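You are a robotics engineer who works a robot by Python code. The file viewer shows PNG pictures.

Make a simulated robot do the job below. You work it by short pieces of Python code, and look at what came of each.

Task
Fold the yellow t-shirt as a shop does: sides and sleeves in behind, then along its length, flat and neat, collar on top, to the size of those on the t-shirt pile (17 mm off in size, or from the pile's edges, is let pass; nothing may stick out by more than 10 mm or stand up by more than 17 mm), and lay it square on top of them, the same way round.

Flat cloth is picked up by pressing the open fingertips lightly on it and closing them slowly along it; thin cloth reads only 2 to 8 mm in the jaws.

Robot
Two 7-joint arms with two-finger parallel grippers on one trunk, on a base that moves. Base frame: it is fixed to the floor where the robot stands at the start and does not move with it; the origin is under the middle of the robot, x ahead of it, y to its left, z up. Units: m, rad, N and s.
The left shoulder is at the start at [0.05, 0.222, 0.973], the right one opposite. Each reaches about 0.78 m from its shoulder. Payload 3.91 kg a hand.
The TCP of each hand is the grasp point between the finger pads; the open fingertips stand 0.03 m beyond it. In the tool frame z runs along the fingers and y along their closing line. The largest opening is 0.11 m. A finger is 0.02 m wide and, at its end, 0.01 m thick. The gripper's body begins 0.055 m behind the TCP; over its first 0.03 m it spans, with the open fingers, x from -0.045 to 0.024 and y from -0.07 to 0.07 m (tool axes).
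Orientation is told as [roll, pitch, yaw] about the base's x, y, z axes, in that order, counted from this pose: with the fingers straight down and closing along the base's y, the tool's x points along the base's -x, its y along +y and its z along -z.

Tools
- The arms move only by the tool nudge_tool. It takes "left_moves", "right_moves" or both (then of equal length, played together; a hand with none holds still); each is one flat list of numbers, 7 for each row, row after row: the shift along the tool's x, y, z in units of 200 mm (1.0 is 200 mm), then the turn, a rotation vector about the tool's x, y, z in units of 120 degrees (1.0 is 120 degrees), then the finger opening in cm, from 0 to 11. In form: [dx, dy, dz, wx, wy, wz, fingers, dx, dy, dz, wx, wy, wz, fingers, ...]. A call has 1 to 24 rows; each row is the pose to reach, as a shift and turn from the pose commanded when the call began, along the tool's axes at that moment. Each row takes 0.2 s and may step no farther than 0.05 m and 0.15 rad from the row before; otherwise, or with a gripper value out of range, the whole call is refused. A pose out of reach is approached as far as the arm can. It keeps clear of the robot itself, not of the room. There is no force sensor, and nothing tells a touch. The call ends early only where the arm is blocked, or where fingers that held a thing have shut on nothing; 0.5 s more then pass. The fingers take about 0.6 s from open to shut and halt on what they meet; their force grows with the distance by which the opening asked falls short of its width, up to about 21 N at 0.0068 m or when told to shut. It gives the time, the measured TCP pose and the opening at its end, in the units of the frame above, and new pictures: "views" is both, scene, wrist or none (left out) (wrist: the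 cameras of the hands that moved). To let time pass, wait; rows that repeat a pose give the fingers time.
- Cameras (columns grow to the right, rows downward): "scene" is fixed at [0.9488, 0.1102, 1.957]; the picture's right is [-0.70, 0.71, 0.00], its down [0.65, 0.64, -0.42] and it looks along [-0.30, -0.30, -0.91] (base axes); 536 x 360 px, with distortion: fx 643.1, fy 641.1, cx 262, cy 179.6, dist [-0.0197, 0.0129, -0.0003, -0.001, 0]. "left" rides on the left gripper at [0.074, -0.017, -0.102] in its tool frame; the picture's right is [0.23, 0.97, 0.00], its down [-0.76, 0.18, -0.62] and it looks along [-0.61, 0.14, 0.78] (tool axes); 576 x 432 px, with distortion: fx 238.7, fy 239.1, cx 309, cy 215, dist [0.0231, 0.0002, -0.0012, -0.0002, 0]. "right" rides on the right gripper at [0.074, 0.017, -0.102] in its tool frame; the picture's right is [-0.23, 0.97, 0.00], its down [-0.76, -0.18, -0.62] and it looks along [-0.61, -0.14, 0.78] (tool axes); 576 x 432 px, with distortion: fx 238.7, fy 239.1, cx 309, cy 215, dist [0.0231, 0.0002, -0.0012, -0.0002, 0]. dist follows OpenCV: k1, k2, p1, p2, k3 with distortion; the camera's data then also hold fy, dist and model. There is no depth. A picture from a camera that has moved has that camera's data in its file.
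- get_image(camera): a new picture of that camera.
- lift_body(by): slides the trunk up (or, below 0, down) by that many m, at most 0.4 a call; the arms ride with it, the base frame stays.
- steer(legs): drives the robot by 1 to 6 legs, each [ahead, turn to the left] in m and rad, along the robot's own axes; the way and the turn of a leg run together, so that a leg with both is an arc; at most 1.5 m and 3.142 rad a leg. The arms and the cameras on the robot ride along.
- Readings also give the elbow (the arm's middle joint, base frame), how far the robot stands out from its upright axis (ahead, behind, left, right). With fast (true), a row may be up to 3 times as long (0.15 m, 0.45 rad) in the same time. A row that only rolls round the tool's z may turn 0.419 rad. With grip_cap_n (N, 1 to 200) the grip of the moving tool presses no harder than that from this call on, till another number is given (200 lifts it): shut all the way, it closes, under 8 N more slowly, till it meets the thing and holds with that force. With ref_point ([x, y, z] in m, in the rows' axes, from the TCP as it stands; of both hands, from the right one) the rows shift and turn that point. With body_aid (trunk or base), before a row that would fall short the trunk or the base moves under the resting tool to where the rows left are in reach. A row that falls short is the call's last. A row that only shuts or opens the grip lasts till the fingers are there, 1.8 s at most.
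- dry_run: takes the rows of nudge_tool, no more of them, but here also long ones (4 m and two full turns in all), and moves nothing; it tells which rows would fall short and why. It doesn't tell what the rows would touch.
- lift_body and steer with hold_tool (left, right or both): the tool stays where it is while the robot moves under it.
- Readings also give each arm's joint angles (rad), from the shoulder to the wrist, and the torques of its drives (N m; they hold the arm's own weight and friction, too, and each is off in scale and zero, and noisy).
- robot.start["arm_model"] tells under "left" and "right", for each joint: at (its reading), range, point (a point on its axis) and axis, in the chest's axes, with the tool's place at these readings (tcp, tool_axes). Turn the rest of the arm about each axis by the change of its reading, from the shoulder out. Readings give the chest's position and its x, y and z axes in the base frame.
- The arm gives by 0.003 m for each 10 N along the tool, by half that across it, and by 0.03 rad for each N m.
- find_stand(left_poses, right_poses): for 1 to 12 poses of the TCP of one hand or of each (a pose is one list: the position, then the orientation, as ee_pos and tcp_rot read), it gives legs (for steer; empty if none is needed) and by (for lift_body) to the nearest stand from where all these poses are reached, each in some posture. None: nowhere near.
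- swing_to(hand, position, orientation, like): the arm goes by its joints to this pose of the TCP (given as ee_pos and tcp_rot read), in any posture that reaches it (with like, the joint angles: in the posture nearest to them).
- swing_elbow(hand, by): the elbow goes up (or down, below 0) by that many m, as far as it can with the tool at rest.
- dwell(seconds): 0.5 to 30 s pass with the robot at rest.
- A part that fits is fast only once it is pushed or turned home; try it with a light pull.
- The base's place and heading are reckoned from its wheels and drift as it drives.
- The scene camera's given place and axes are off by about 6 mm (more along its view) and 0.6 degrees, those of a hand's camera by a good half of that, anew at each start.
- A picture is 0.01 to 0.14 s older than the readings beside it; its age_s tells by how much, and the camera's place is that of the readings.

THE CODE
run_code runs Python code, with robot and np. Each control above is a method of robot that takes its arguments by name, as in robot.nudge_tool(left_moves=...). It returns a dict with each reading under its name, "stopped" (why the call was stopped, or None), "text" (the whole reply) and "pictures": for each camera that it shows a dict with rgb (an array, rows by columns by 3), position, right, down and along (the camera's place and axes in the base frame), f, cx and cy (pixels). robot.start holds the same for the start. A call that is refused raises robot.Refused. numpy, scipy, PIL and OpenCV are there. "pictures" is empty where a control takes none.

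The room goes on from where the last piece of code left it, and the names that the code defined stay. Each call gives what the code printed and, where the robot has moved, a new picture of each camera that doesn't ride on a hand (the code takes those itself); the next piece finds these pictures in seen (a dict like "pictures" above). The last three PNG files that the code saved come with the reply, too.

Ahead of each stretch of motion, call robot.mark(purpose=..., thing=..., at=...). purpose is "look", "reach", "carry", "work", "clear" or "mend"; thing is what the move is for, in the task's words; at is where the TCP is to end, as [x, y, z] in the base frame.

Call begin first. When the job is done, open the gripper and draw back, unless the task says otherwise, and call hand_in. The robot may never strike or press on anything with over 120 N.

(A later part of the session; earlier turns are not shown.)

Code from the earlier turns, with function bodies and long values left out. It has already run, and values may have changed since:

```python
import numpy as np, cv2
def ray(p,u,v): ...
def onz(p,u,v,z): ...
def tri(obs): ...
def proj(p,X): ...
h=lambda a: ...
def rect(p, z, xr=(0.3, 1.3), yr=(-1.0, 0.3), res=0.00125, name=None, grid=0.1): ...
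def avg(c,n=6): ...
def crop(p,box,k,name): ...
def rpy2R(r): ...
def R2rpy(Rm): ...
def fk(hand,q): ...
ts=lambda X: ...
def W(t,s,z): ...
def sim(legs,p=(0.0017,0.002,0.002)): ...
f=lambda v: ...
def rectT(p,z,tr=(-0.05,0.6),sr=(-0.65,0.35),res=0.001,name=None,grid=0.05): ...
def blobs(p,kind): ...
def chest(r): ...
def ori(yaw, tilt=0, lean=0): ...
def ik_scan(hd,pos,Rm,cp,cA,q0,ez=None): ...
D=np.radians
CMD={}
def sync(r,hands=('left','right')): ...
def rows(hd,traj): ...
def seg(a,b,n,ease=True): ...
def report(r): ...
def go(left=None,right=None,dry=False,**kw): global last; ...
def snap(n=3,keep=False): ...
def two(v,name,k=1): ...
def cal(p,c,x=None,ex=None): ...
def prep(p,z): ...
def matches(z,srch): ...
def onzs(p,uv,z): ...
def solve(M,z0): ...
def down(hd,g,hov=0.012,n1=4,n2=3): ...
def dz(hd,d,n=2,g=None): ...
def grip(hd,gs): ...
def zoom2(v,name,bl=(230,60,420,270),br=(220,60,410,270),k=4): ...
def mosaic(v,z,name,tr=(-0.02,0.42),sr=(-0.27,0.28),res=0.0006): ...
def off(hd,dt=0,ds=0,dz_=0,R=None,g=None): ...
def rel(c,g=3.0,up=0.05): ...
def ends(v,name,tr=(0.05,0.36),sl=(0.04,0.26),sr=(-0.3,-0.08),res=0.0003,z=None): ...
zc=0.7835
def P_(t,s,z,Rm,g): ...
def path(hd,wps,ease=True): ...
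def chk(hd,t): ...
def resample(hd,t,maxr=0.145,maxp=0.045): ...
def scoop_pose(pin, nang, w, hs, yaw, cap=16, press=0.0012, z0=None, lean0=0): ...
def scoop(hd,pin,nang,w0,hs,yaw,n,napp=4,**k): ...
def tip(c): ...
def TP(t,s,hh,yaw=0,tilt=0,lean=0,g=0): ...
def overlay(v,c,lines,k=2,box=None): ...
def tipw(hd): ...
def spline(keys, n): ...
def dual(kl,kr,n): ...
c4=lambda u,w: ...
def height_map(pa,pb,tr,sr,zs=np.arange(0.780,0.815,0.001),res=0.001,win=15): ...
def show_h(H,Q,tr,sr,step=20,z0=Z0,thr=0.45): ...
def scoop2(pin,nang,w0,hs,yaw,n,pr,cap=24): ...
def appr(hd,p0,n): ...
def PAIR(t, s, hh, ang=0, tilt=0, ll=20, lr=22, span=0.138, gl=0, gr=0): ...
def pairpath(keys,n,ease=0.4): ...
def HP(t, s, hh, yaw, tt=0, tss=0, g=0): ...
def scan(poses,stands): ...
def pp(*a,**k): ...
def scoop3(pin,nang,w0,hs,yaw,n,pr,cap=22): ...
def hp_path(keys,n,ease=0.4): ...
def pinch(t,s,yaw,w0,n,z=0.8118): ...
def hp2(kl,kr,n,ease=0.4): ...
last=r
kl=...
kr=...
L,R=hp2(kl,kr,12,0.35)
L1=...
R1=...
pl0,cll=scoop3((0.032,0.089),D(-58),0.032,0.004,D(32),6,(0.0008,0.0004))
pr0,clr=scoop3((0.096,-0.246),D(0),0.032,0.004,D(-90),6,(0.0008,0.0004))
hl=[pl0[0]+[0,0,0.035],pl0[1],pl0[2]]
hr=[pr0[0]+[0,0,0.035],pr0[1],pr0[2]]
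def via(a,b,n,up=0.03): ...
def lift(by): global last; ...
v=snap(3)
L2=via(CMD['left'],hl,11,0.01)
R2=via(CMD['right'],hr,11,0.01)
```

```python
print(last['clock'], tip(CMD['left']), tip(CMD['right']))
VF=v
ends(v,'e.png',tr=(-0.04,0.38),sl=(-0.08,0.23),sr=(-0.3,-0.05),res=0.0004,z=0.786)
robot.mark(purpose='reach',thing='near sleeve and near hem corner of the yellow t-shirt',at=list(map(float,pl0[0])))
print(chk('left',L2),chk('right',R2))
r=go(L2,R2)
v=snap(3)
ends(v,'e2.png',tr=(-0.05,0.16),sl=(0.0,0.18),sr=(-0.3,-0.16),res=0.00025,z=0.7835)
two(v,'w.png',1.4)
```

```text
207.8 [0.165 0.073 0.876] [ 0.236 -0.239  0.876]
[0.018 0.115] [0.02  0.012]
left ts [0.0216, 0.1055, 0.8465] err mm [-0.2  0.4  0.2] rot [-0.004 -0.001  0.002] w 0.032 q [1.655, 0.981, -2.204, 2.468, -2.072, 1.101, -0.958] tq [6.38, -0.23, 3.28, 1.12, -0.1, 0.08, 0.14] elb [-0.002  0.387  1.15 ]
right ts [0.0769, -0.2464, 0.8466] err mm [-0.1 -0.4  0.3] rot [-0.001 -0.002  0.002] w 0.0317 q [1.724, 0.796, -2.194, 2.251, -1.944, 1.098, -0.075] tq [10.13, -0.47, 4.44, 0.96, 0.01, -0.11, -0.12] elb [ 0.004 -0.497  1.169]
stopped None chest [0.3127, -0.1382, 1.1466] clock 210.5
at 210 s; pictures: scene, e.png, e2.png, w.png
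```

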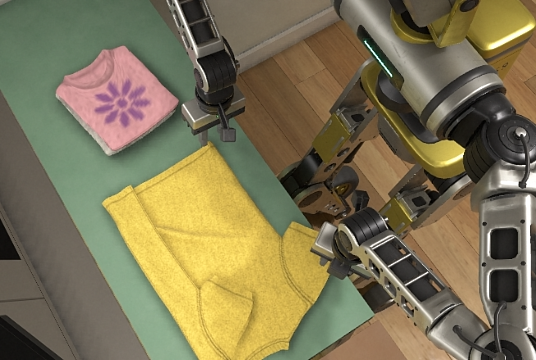

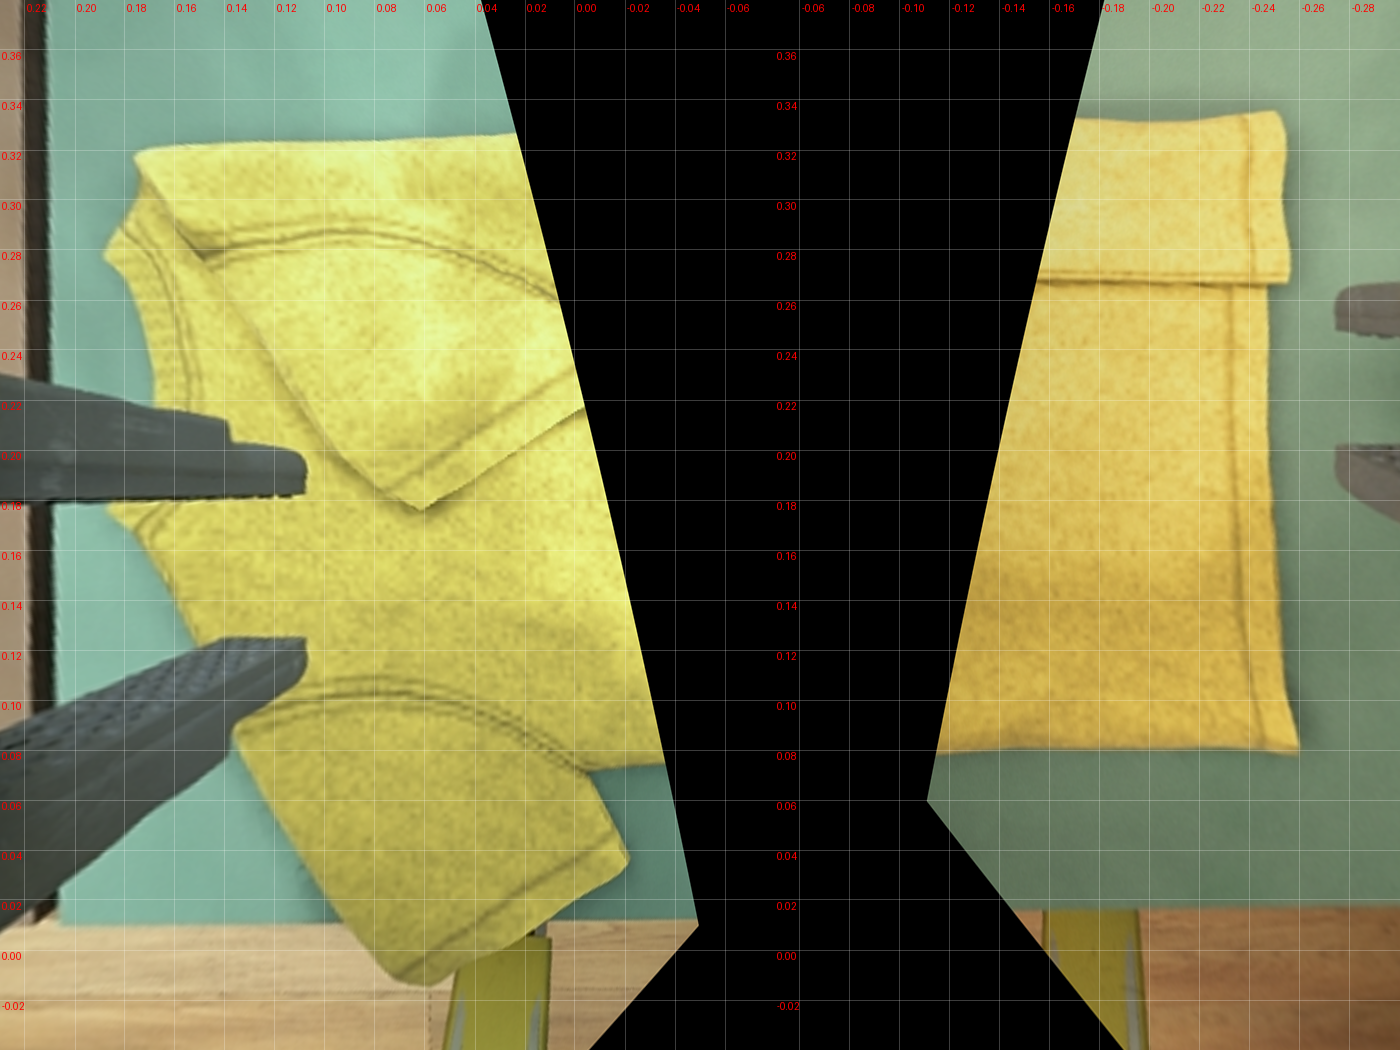

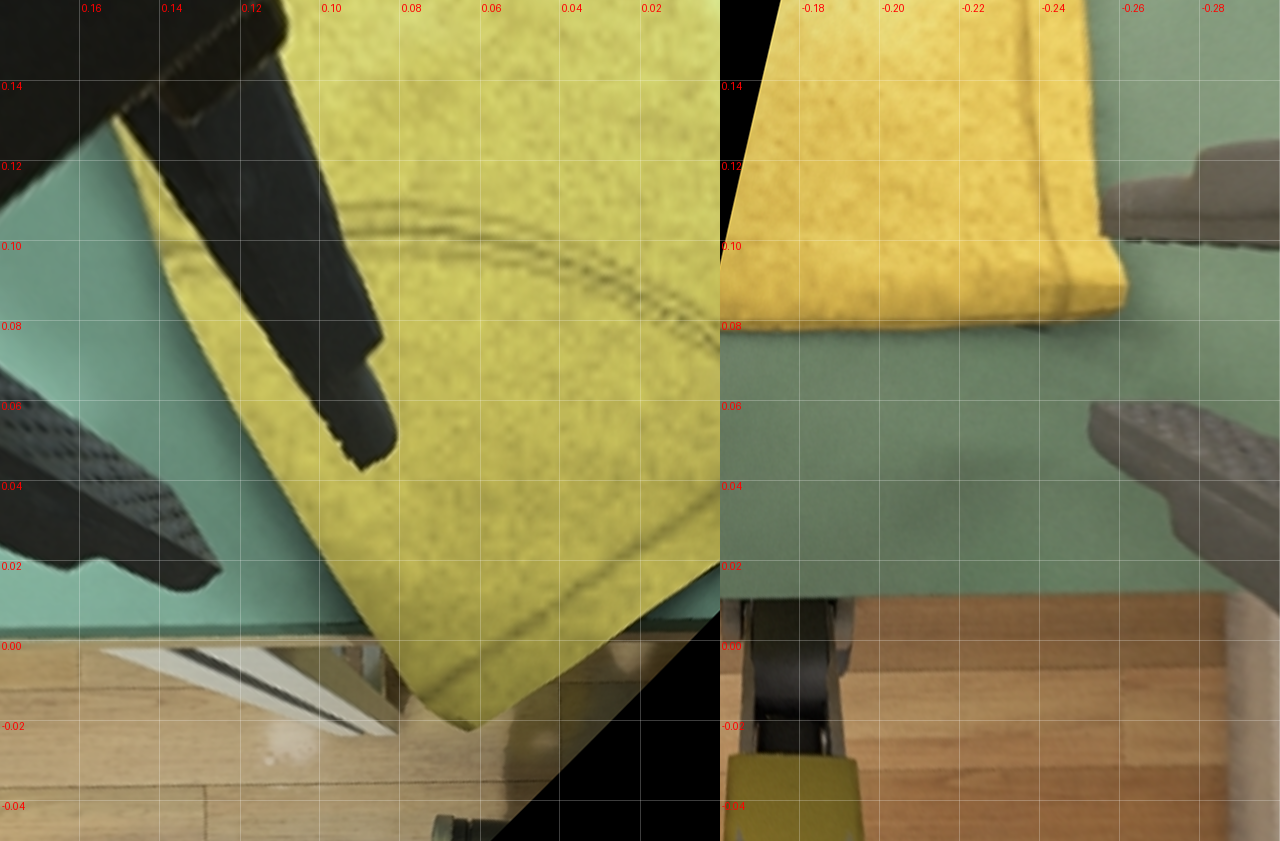

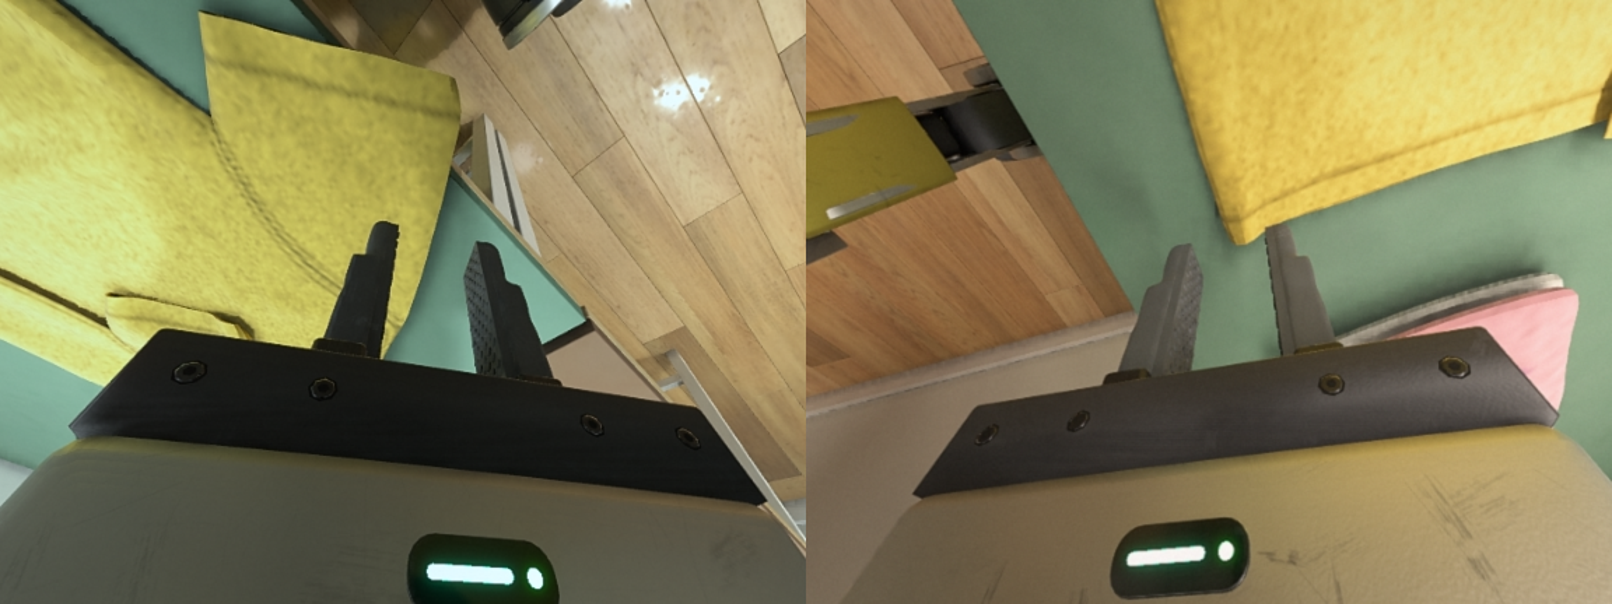

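```python
pl0,cll=scoop3((0.025,0.0845),D(-58),0.032,0.004,D(32),6,(0.0008,0.0004))
pr0,clr=scoop3((0.096,-0.243),D(0),0.032,0.004,D(-90),6,(0.0008,0.0004))
L=seg(CMD['left'],pl0,4)+cll;R=seg(CMD['right'],pr0,4)+clr
print(chk('left',L),chk('right',R))
d=go(L,R,dry=True)
if 'every row' in d['text']:
    r=go(L,R)
    v=snap(3)
    two(v,'w.png',1.4)
```

```text
[0.011 0.111] [0.01  0.111]
every row is in reach
left ts [0.0173, 0.0975, 0.8124] err mm [-0.3  1.9  1.8] rot [ 0.003 -0.001 -0.002] w 0.0021 q [1.346, 1.159, -2.135, 2.463, -2.492, 0.88, -0.962] tq [3.44, 0.26, 2.66, 1.49, -0.17, -0.53, 0.12] elb [-0.051  0.417  1.107]
right ts [0.0819, -0.243, 0.8121] err mm [-0.9  0.2  1.5] rot [-0.001 -0.005  0.006] w 0.0026 q [1.524, 0.798, -2.215, 2.306, -2.503, 1.155, 0.206] tq [8.7, -0.43, 3.29, 0.91, -0.36, -0.16, -0.1] elb [ 0.004 -0.497  1.125]
stopped None chest [0.3119, -0.1378, 1.1475] clock 213.1
at 213 s; pictures: scene, w.png
```

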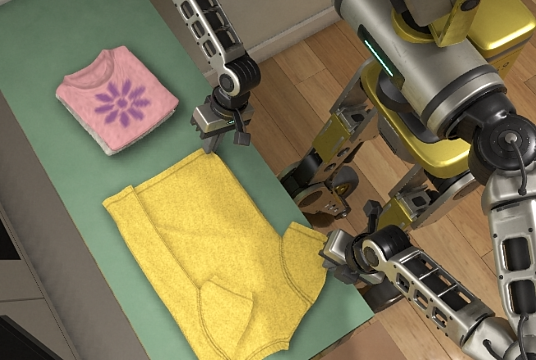

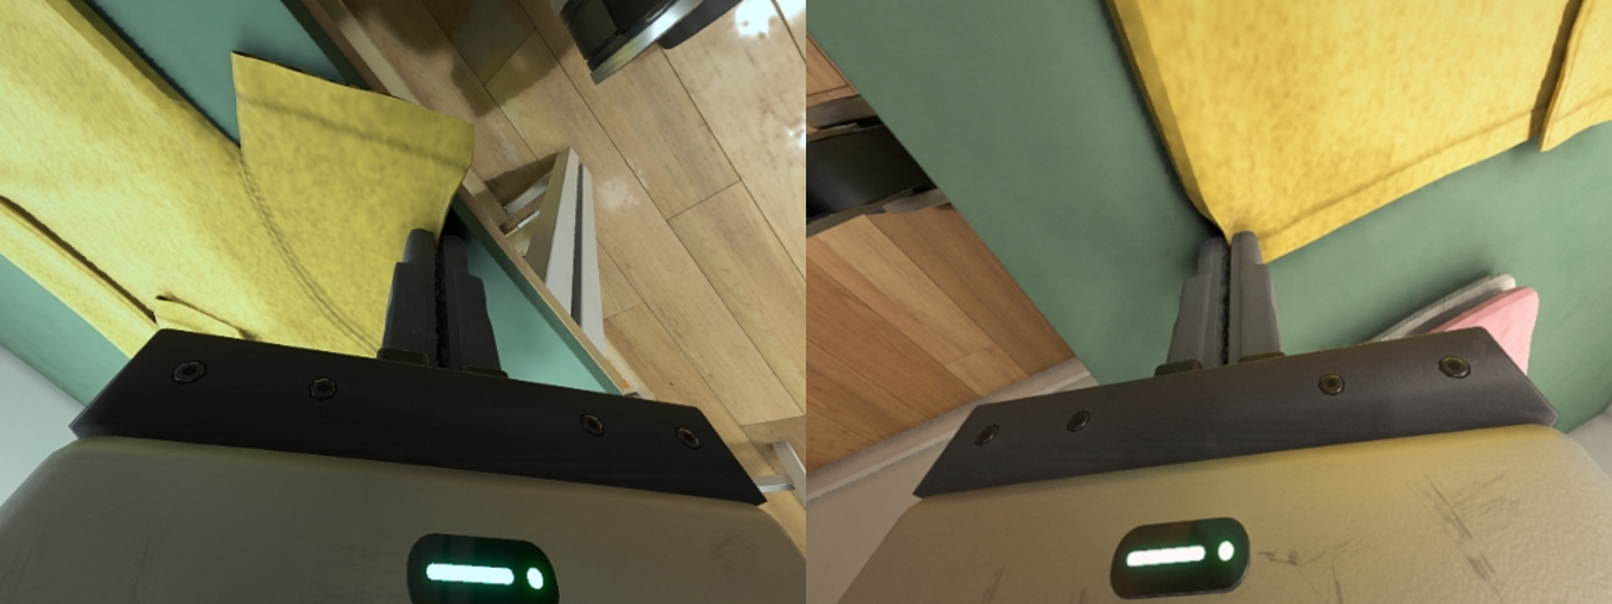

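```python
robot.mark(purpose='work',thing='near side and sleeve of the yellow t-shirt',at=list(map(float,HP(0.26,0.093,0.02,150,-5,-10)[0])))
kl=[(0.024,0.086,0.003,32,11,-18,0),(0.042,0.088,0.042,52,9,-21,0),(0.09,0.09,0.077,88,4,-27,0),(0.15,0.091,0.09,120,-2,-28,0),(0.208,0.092,0.07,142,-7,-21,0),(0.245,0.093,0.038,150,-8,-14,0)]
kr=[(0.094,-0.243,0.003,-90,21,0,0),(0.102,-0.243,0.026,-90,17,0,0),(0.126,-0.242,0.046,-90,9,0,0),(0.158,-0.241,0.054,-90,0,0,0),(0.19,-0.24,0.044,-90,-8,0,0),(0.21,-0.239,0.026,-90,-13,0,0)]
L,R=hp2(kl,kr,22,0.25)
print(chk('left',L),chk('right',R))
d=go(L,R,dry=True)
if 'every row' in d['text'] and chk('left',L)[1]<0.15:
    r=go(L,R)
    v=snap(3)
    mosaic(v,0.787,'m.png',(-0.0,0.42),(-0.32,0.28))
    two(v,'w.png',1.4)
```

```text
[0.015 0.159] [0.009 0.037]
every row is in reach
at 213 s; pictures: scene
```

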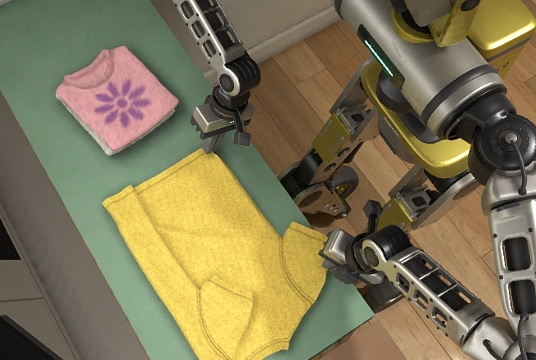

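```python
L,R=hp2(kl,kr,24,0.2)
print(chk('left',L),chk('right',R))
if chk('left',L)[1]<0.15:
    r=go(L,R)
    v=snap(3)
    mosaic(v,0.787,'m.png',(-0.0,0.42),(-0.32,0.28))
    two(v,'w.png',1.4)
```

```text
[0.014 0.145] [0.008 0.033]
left ts [0.249, 0.1, 0.847] err mm [-0.1 -0.2  0.2] rot [-0.003 -0.008  0.003] w 0.0022 q [1.557, 0.658, -1.946, 1.379, -1.208, 1.134, 0.124] tq [11.91, 0.48, 4.49, -1.38, 0.2, 0.06, 0.05] elb [0.064 0.314 1.135]
right ts [0.2168, -0.2395, 0.8357] err mm [-0.1 -0.5  0.5] rot [-0.001 -0.004  0.004] w 0.0024 q [1.571, 0.468, -2.007, 1.337, -1.297, 1.309, -0.824] tq [13.81, -0.53, 4.67, -0.52, 0.1, 0.12, -0.09] elb [ 0.062 -0.416  1.137]
stopped None chest [0.3126, -0.1381, 1.1455] clock 218.4
at 218 s; pictures: scene, m.png, w.png
```

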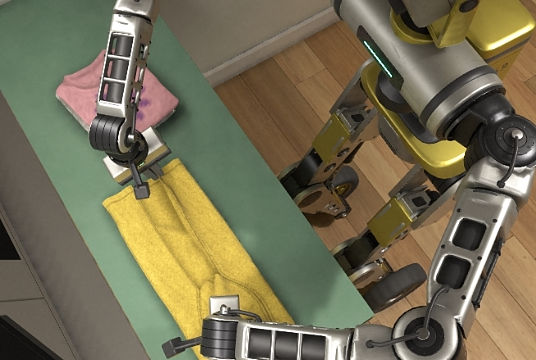

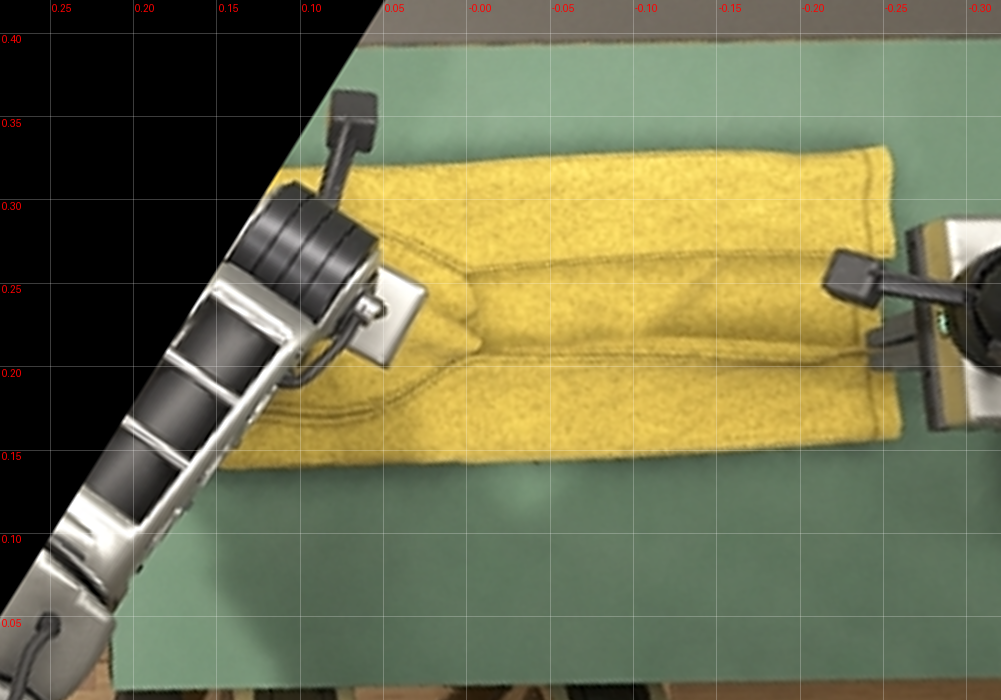

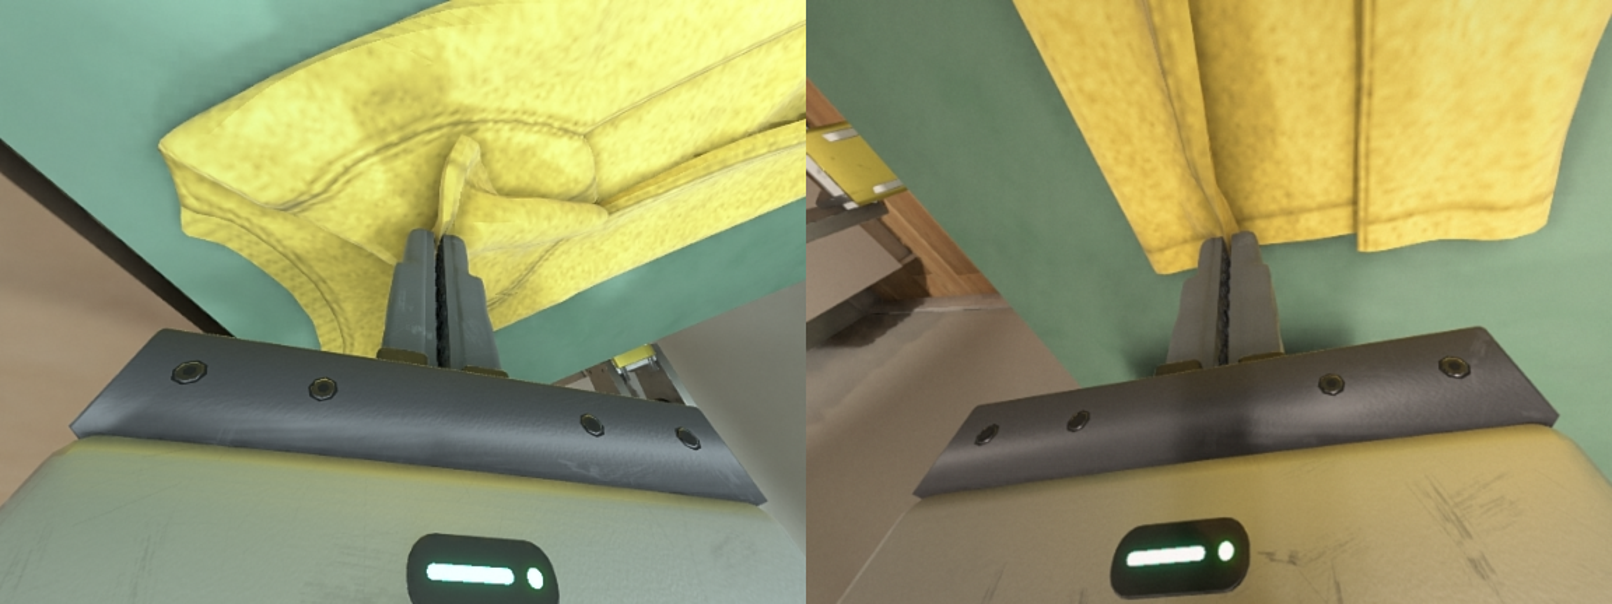

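```python
v=snap(6)
crop(v['left'],(230,50,500,250),5,'c.png')
crop(v['scene'],(170,240,300,360),7,'s.png')
rectT(cal(v['left'],'left'),0.793,(0.1,0.36),(-0.08,0.2),0.0003,'e.png',0.02)
```

```text
at 218 s; pictures: c.png, s.png, e.png
```

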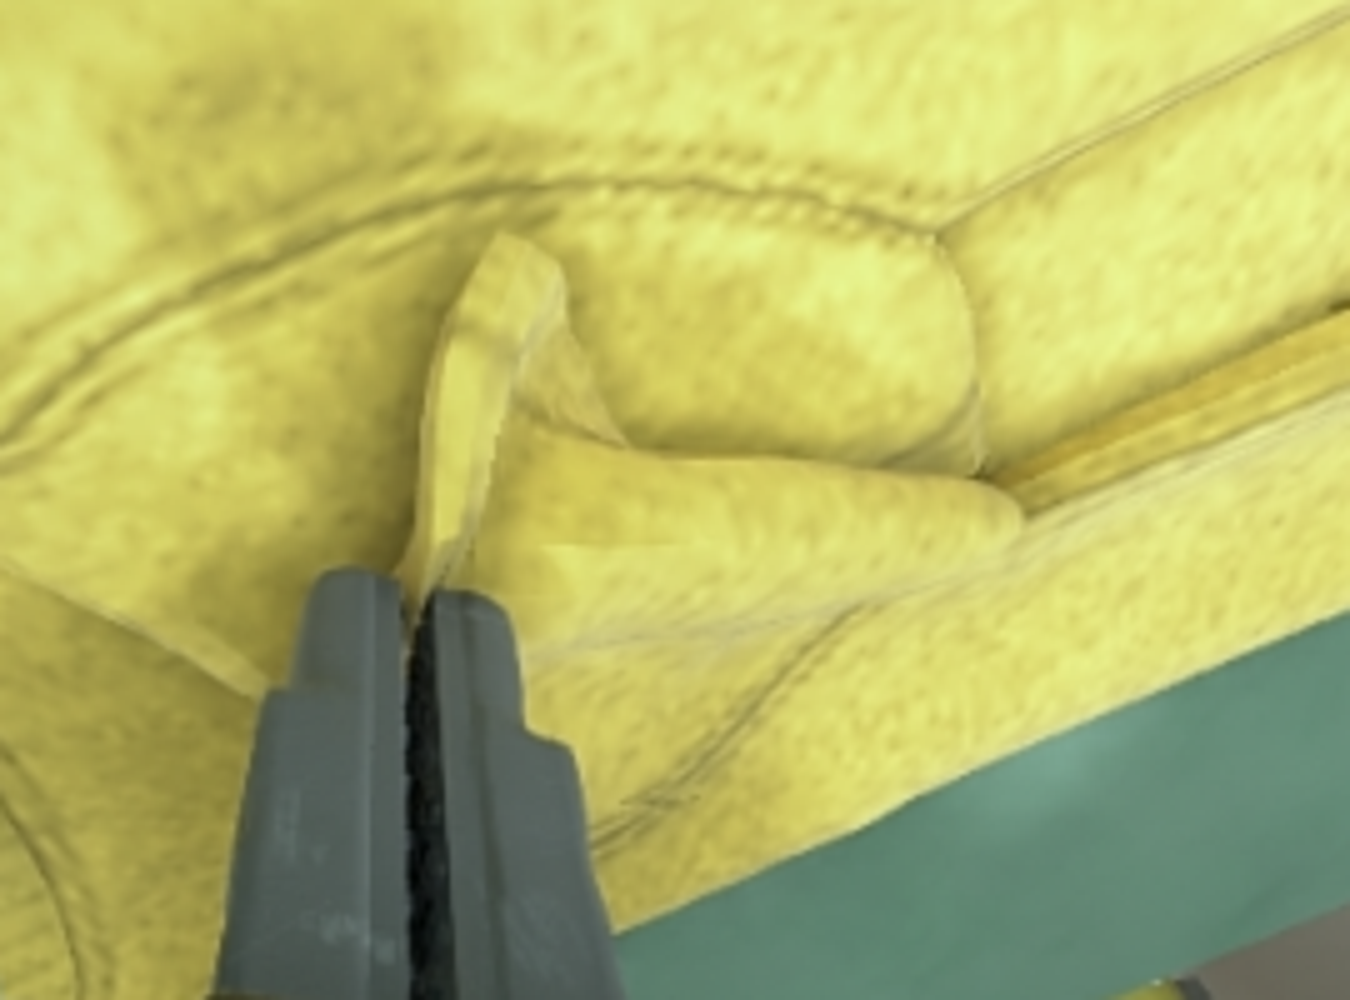

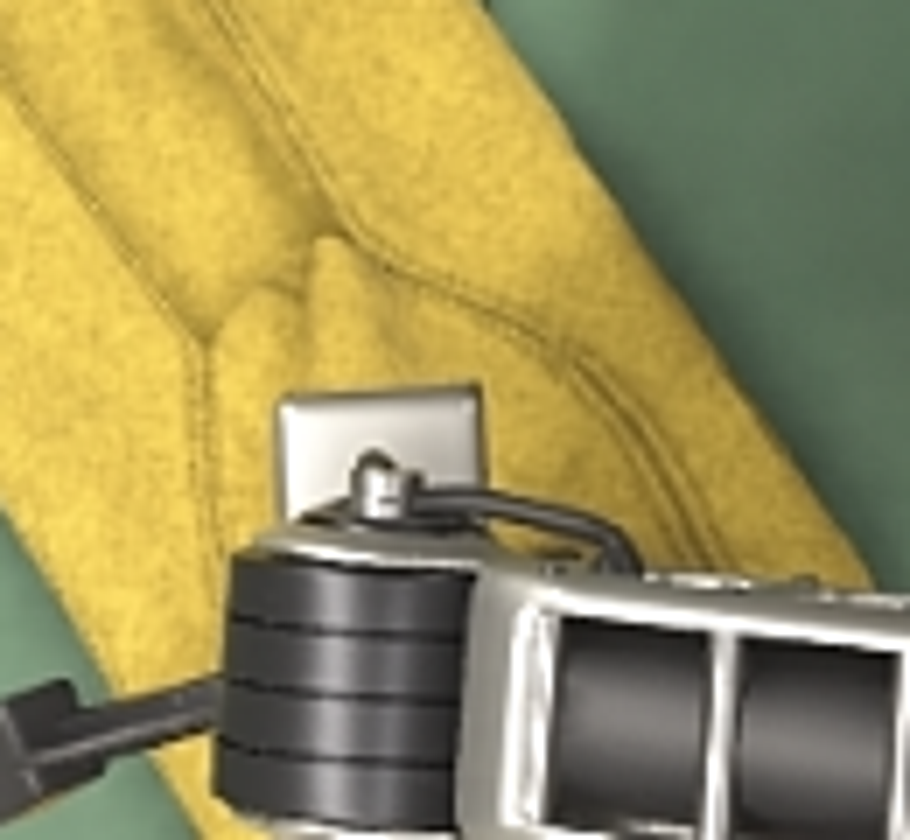

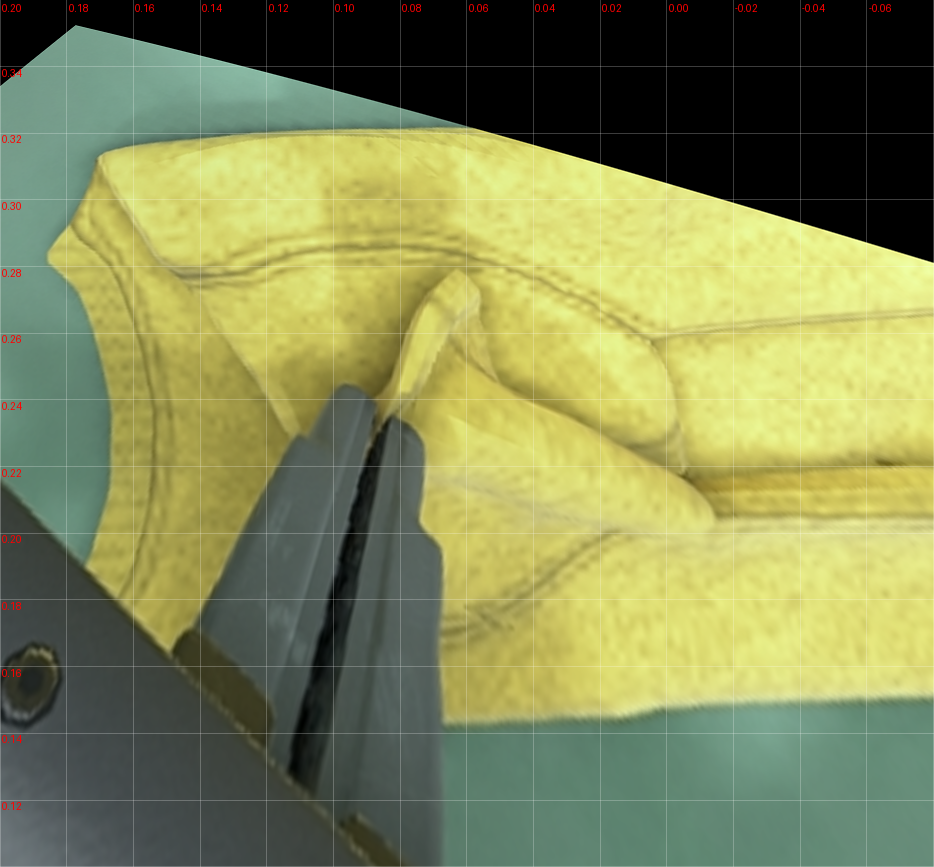

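```python
robot.mark(purpose='mend',thing='near sleeve of the yellow t-shirt',at=list(map(float,HP(0.215,0.093,0.08,158,25,-28)[0])))
kl=[(0.245,0.093,0.038,150,-8,-14,0),(0.232,0.094,0.062,154,8,-21,0),(0.212,0.095,0.083,158,25,-28,0)]
kr=[(0.21,-0.239,0.026,-90,-13,0,0),(0.2,-0.24,0.04,-90,-10,0,0),(0.186,-0.241,0.05,-90,-6,0,0)]
L,R=hp2(kl,kr,7,0.3)
print(chk('left',L),chk('right',R))
d=go(L,R,dry=True)
if 'every row' in d['text'] and chk('left',L)[1]<0.15:
    r=go(L,R)
    v=snap(3)
    crop(v['left'],(200,20,576,300),4,'c.png')
    crop(v['scene'],(120,160,320,360),5,'s.png')
    two(v,'w.png',1.4)
```

```text
[0.01  0.097] [0.006 0.021]
every row is in reach
left ts [0.2005, 0.1092, 0.887] err mm [-0.2  0.2 -0. ] rot [-0.003 -0.003  0.   ] w 0.0022 q [1.595, 1.131, -1.984, 2.047, -1.845, 0.576, 0.553] tq [7.37, -0.09, 4.9, 0.07, -0.19, -0.36, 0.07] elb [-0.036  0.412  1.141]
right ts [0.1898, -0.2415, 0.8596] err mm [ 0.6 -0.6 -0.2] rot [-0.    -0.002  0.004] w 0.0024 q [1.669, 0.595, -2.03, 1.635, -1.421, 1.223, -0.635] tq [12.92, -0.16, 5.45, -0.37, 0.21, 0.16, -0.12] elb [ 0.043 -0.449  1.162]
stopped None chest [0.3127, -0.1384, 1.1455] clock 220.3
at 221 s; pictures: scene, c.png, s.png, w.png
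```

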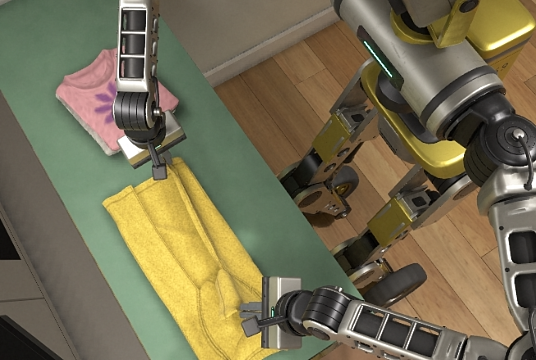

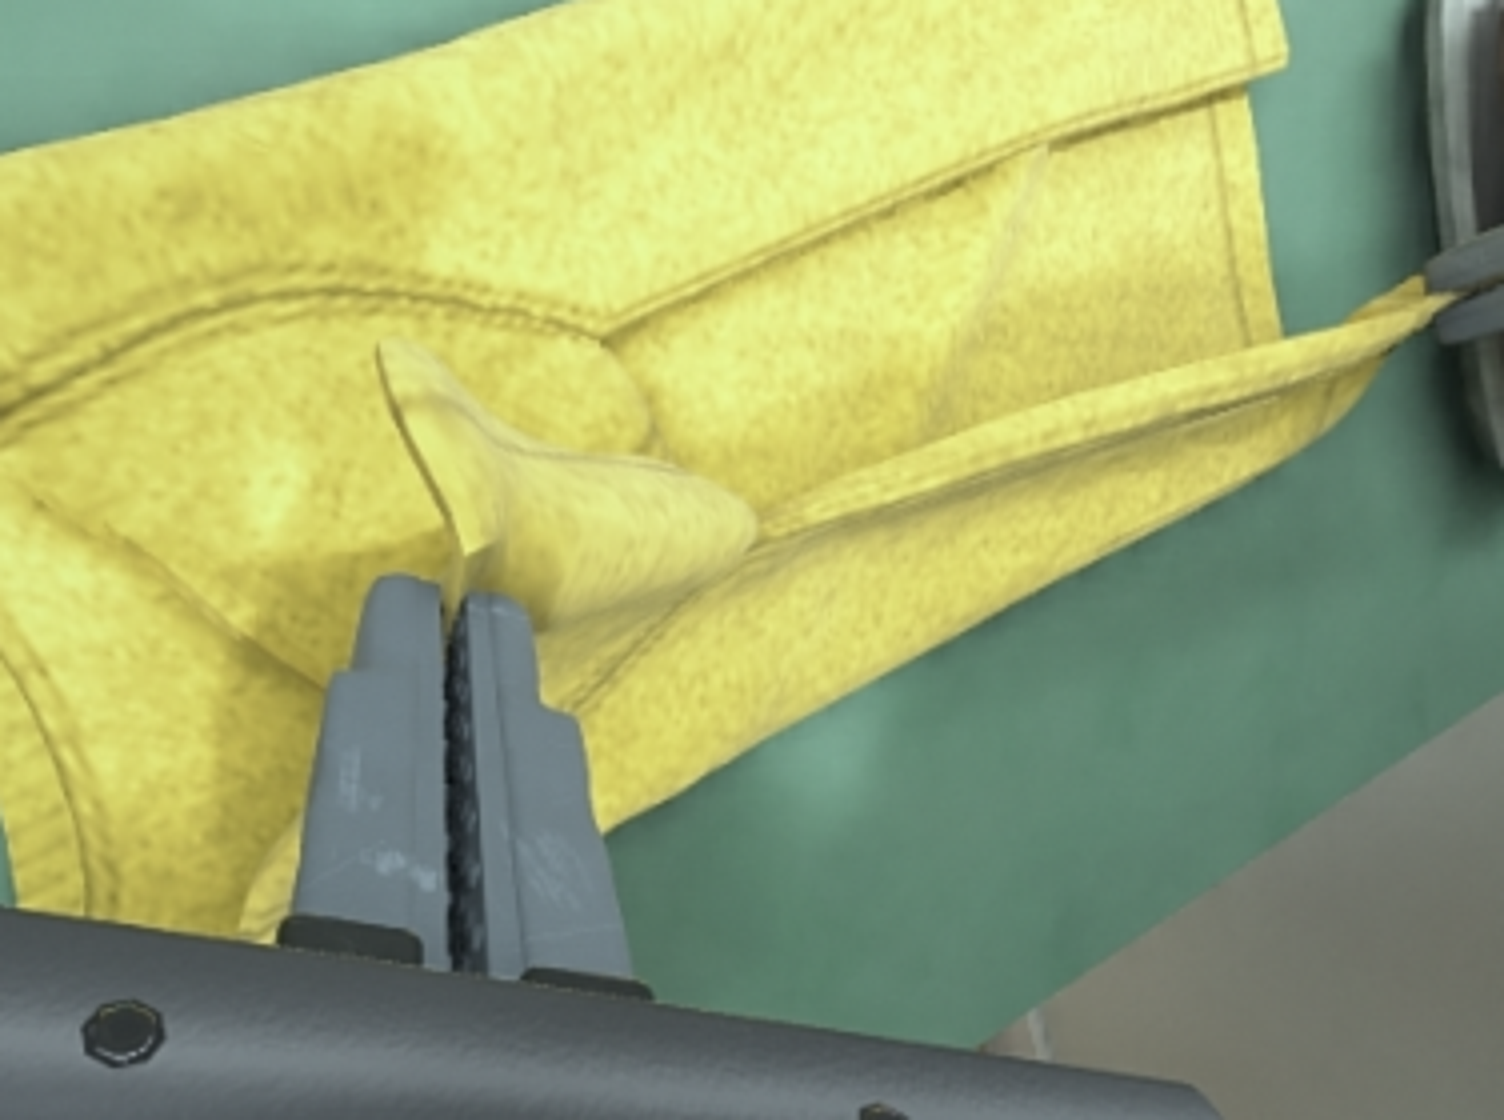

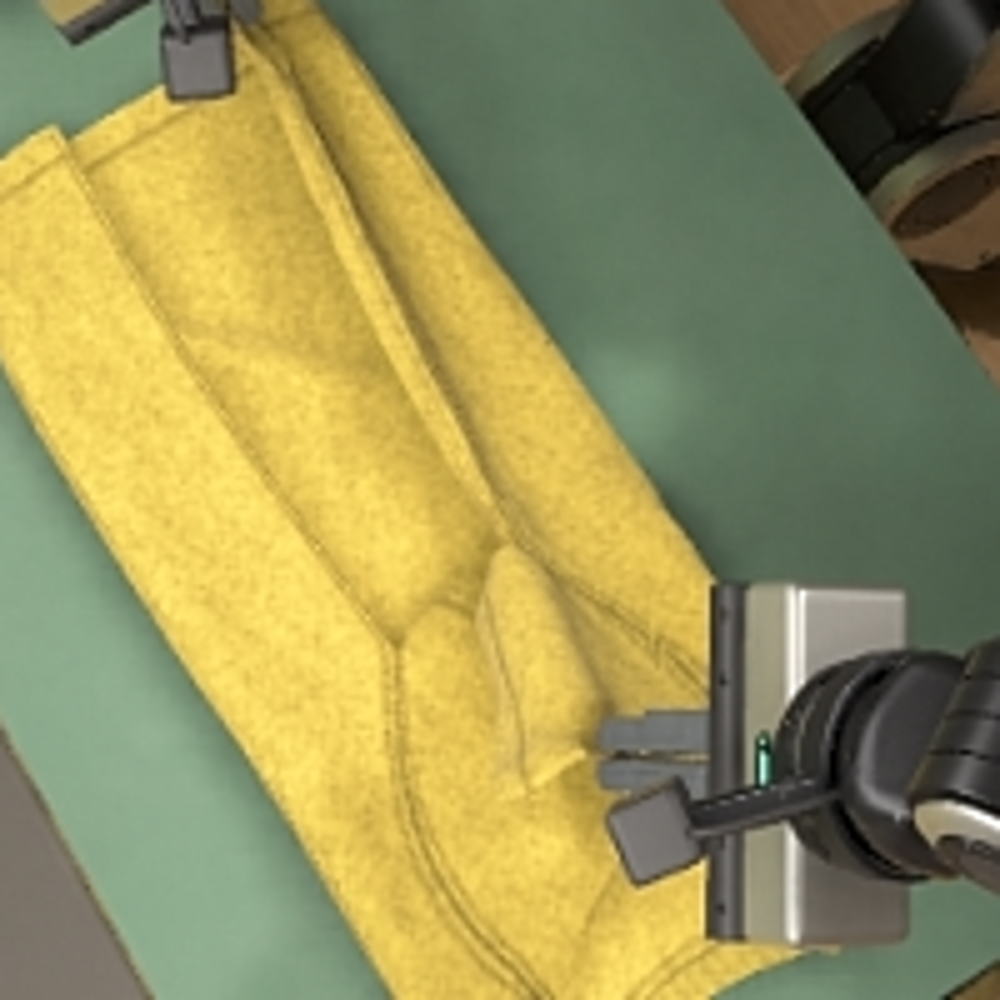

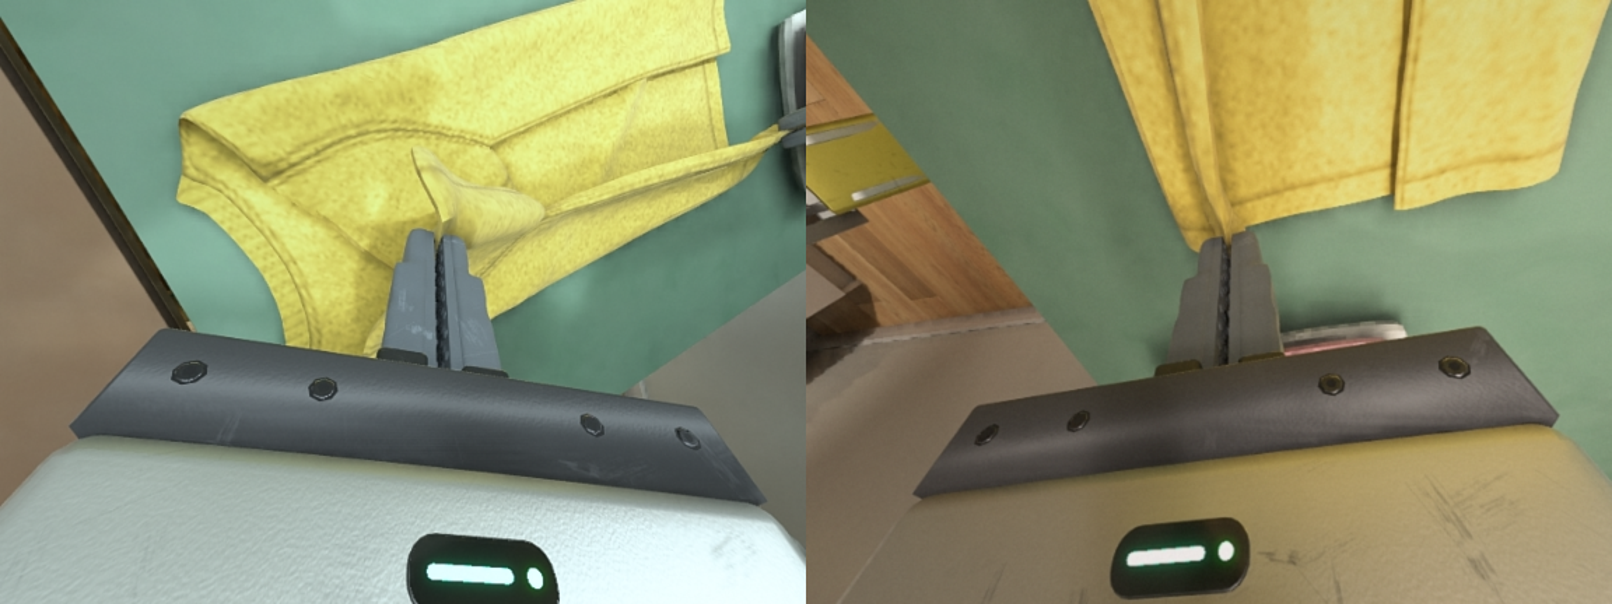

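```python
robot.mark(purpose='work',thing='near side and sleeve of the yellow t-shirt',at=list(map(float,HP(0.258,0.095,0.02,155,10,-15)[0])))
kl=[(0.212,0.095,0.083,158,25,-28,0),(0.238,0.097,0.084,160,26,-29,0),(0.262,0.099,0.08,162,27,-30,0)]
kr=[(0.186,-0.241,0.05,-90,-6,0,0),(0.207,-0.242,0.05,-90,-8,0,0),(0.226,-0.243,0.046,-90,-10,0,0)]
L,R=hp2(kl,kr,5,0.3)
r=go(L,R)
v=snap(3)
crop(v['left'],(200,20,576,300),4,'c.png')
crop(v['scene'],(120,160,320,360),5,'s.png')
mosaic(v,0.787,'m.png',(0.08,0.38),(-0.32,0.28))
```

```text
left ts [0.2503, 0.1147, 0.8838] err mm [0.2 0.7 0.7] rot [ 0.004 -0.003  0.   ] w 0.0022 q [1.571, 1.042, -1.965, 1.84, -1.625, 0.506, 0.375] tq [9.23, -0.08, 4.74, -0.14, -0.13, -0.32, 0.05] elb [-0.014  0.398  1.139]
right ts [0.2313, -0.2432, 0.8559] err mm [ 0.  -0.2  0.4] rot [-0.003 -0.006  0.004] w 0.0024 q [1.606, 0.483, -1.988, 1.346, -1.323, 1.309, -0.819] tq [14.02, -0.09, 4.74, -0.37, 0.07, 0.05, -0.11] elb [ 0.061 -0.42   1.148]
stopped None chest [0.3126, -0.1383, 1.1468] clock 222.0
at 223 s; pictures: scene, c.png, s.png, m.png
```

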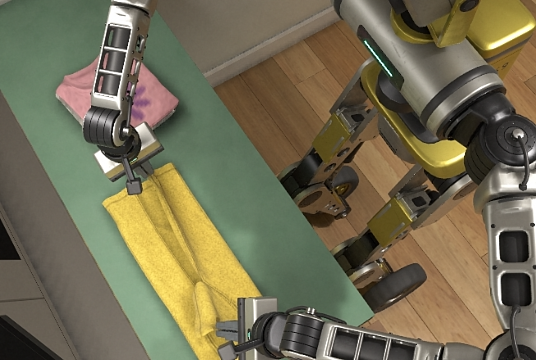

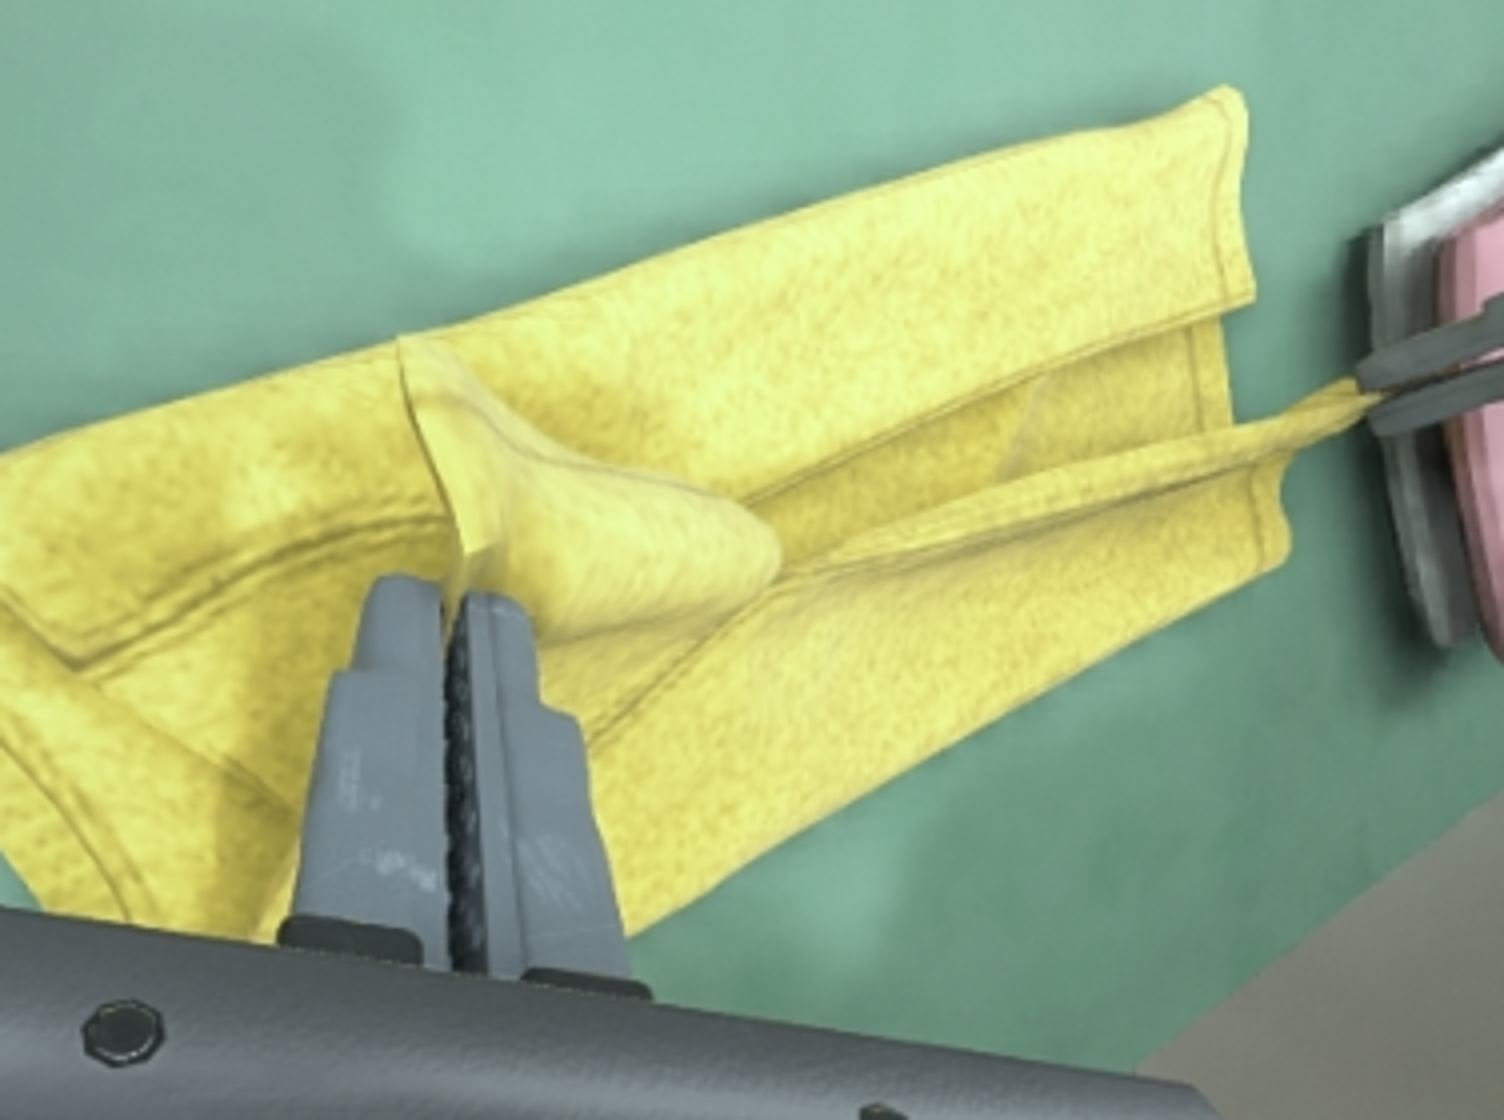

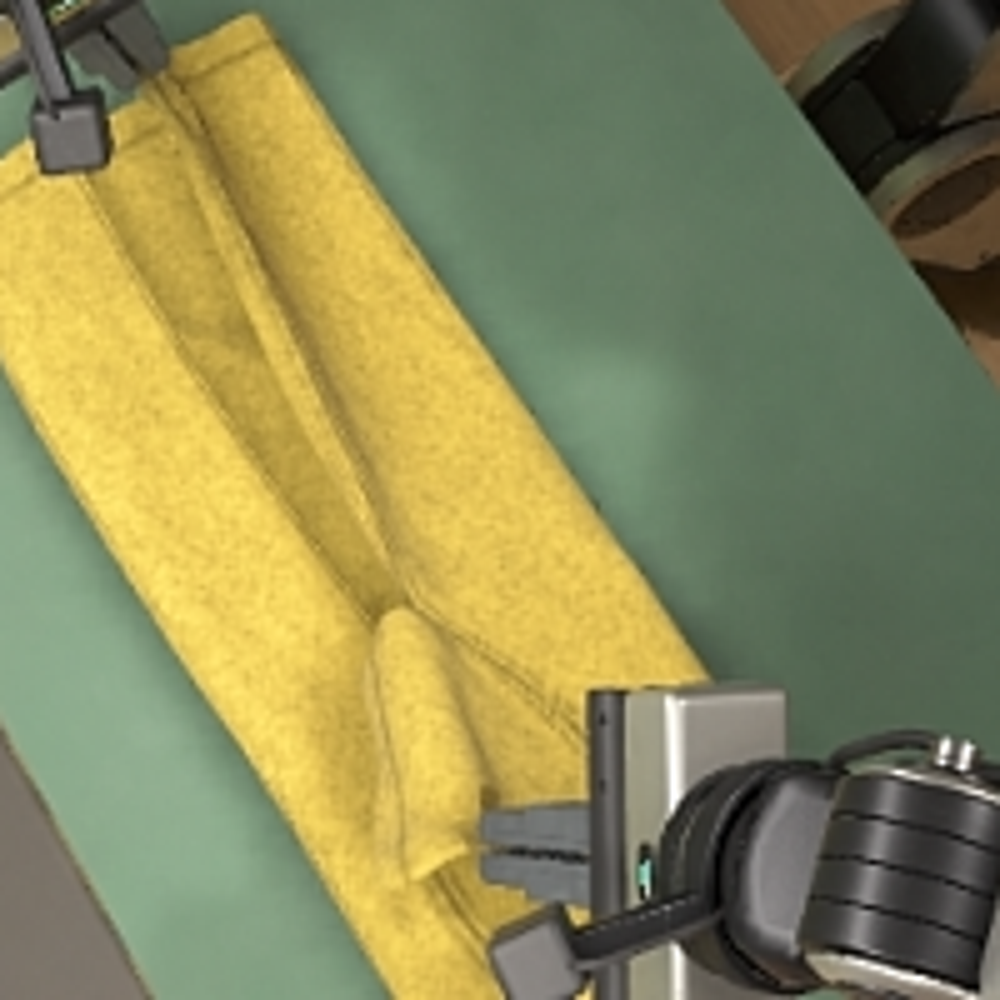

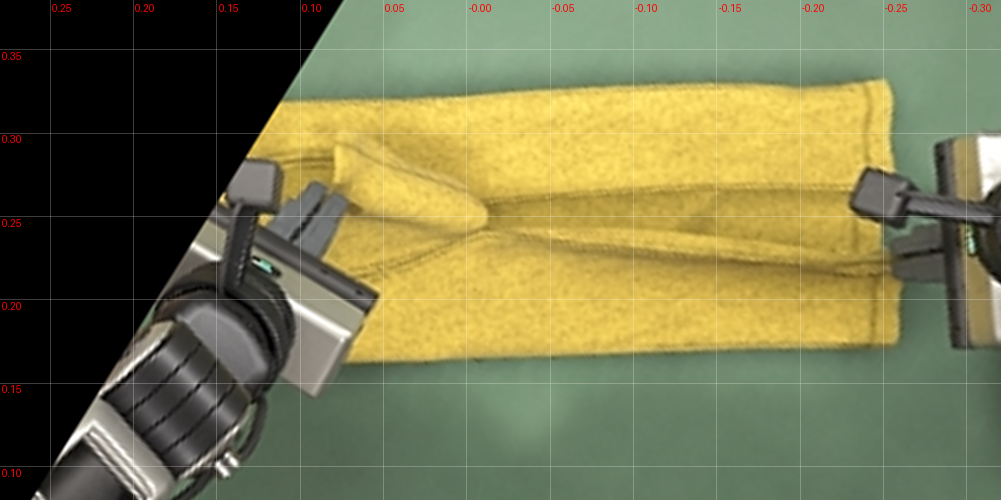

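```python
kl=[(0.262,0.099,0.08,162,27,-30,0),(0.254,0.098,0.058,160,22,-28,0),(0.243,0.096,0.036,157,14,-25,0)]
kr=[(0.226,-0.243,0.046,-90,-10,0,0),(0.217,-0.242,0.033,-90,-10,0,0),(0.209,-0.241,0.02,-90,-10,0,0)]
L,R=hp2(kl,kr,7,0.3)
r=go(L,R)
v=snap(3)
crop(v['left'],(200,20,576,300),4,'c.png')
crop(v['scene'],(120,160,320,360),5,'s.png')
mosaic(v,0.787,'m.png',(0.08,0.38),(-0.32,0.28))
```

```text
left ts [0.236, 0.1087, 0.8428] err mm [-0.4  0.1  0.4] rot [-0.002 -0.003  0.003] w 0.0022 q [1.55, 0.923, -2.007, 1.737, -1.499, 0.646, 0.314] tq [9.82, 0.11, 4.6, -0.32, 0.05, -0.22, 0.08] elb [0.012 0.375 1.135]
right ts [0.2144, -0.2415, 0.8293] err mm [ 0.  -0.5 -0.2] rot [-0.003 -0.006  0.002] w 0.0024 q [1.564, 0.499, -2.011, 1.401, -1.367, 1.248, -0.773] tq [14.53, -0.24, 4.87, -0.3, 0.17, 0.21, -0.07] elb [ 0.058 -0.424  1.137]
stopped None chest [0.3126, -0.1382, 1.1477] clock 224.5
at 225 s; pictures: scene, c.png, s.png, m.png
```

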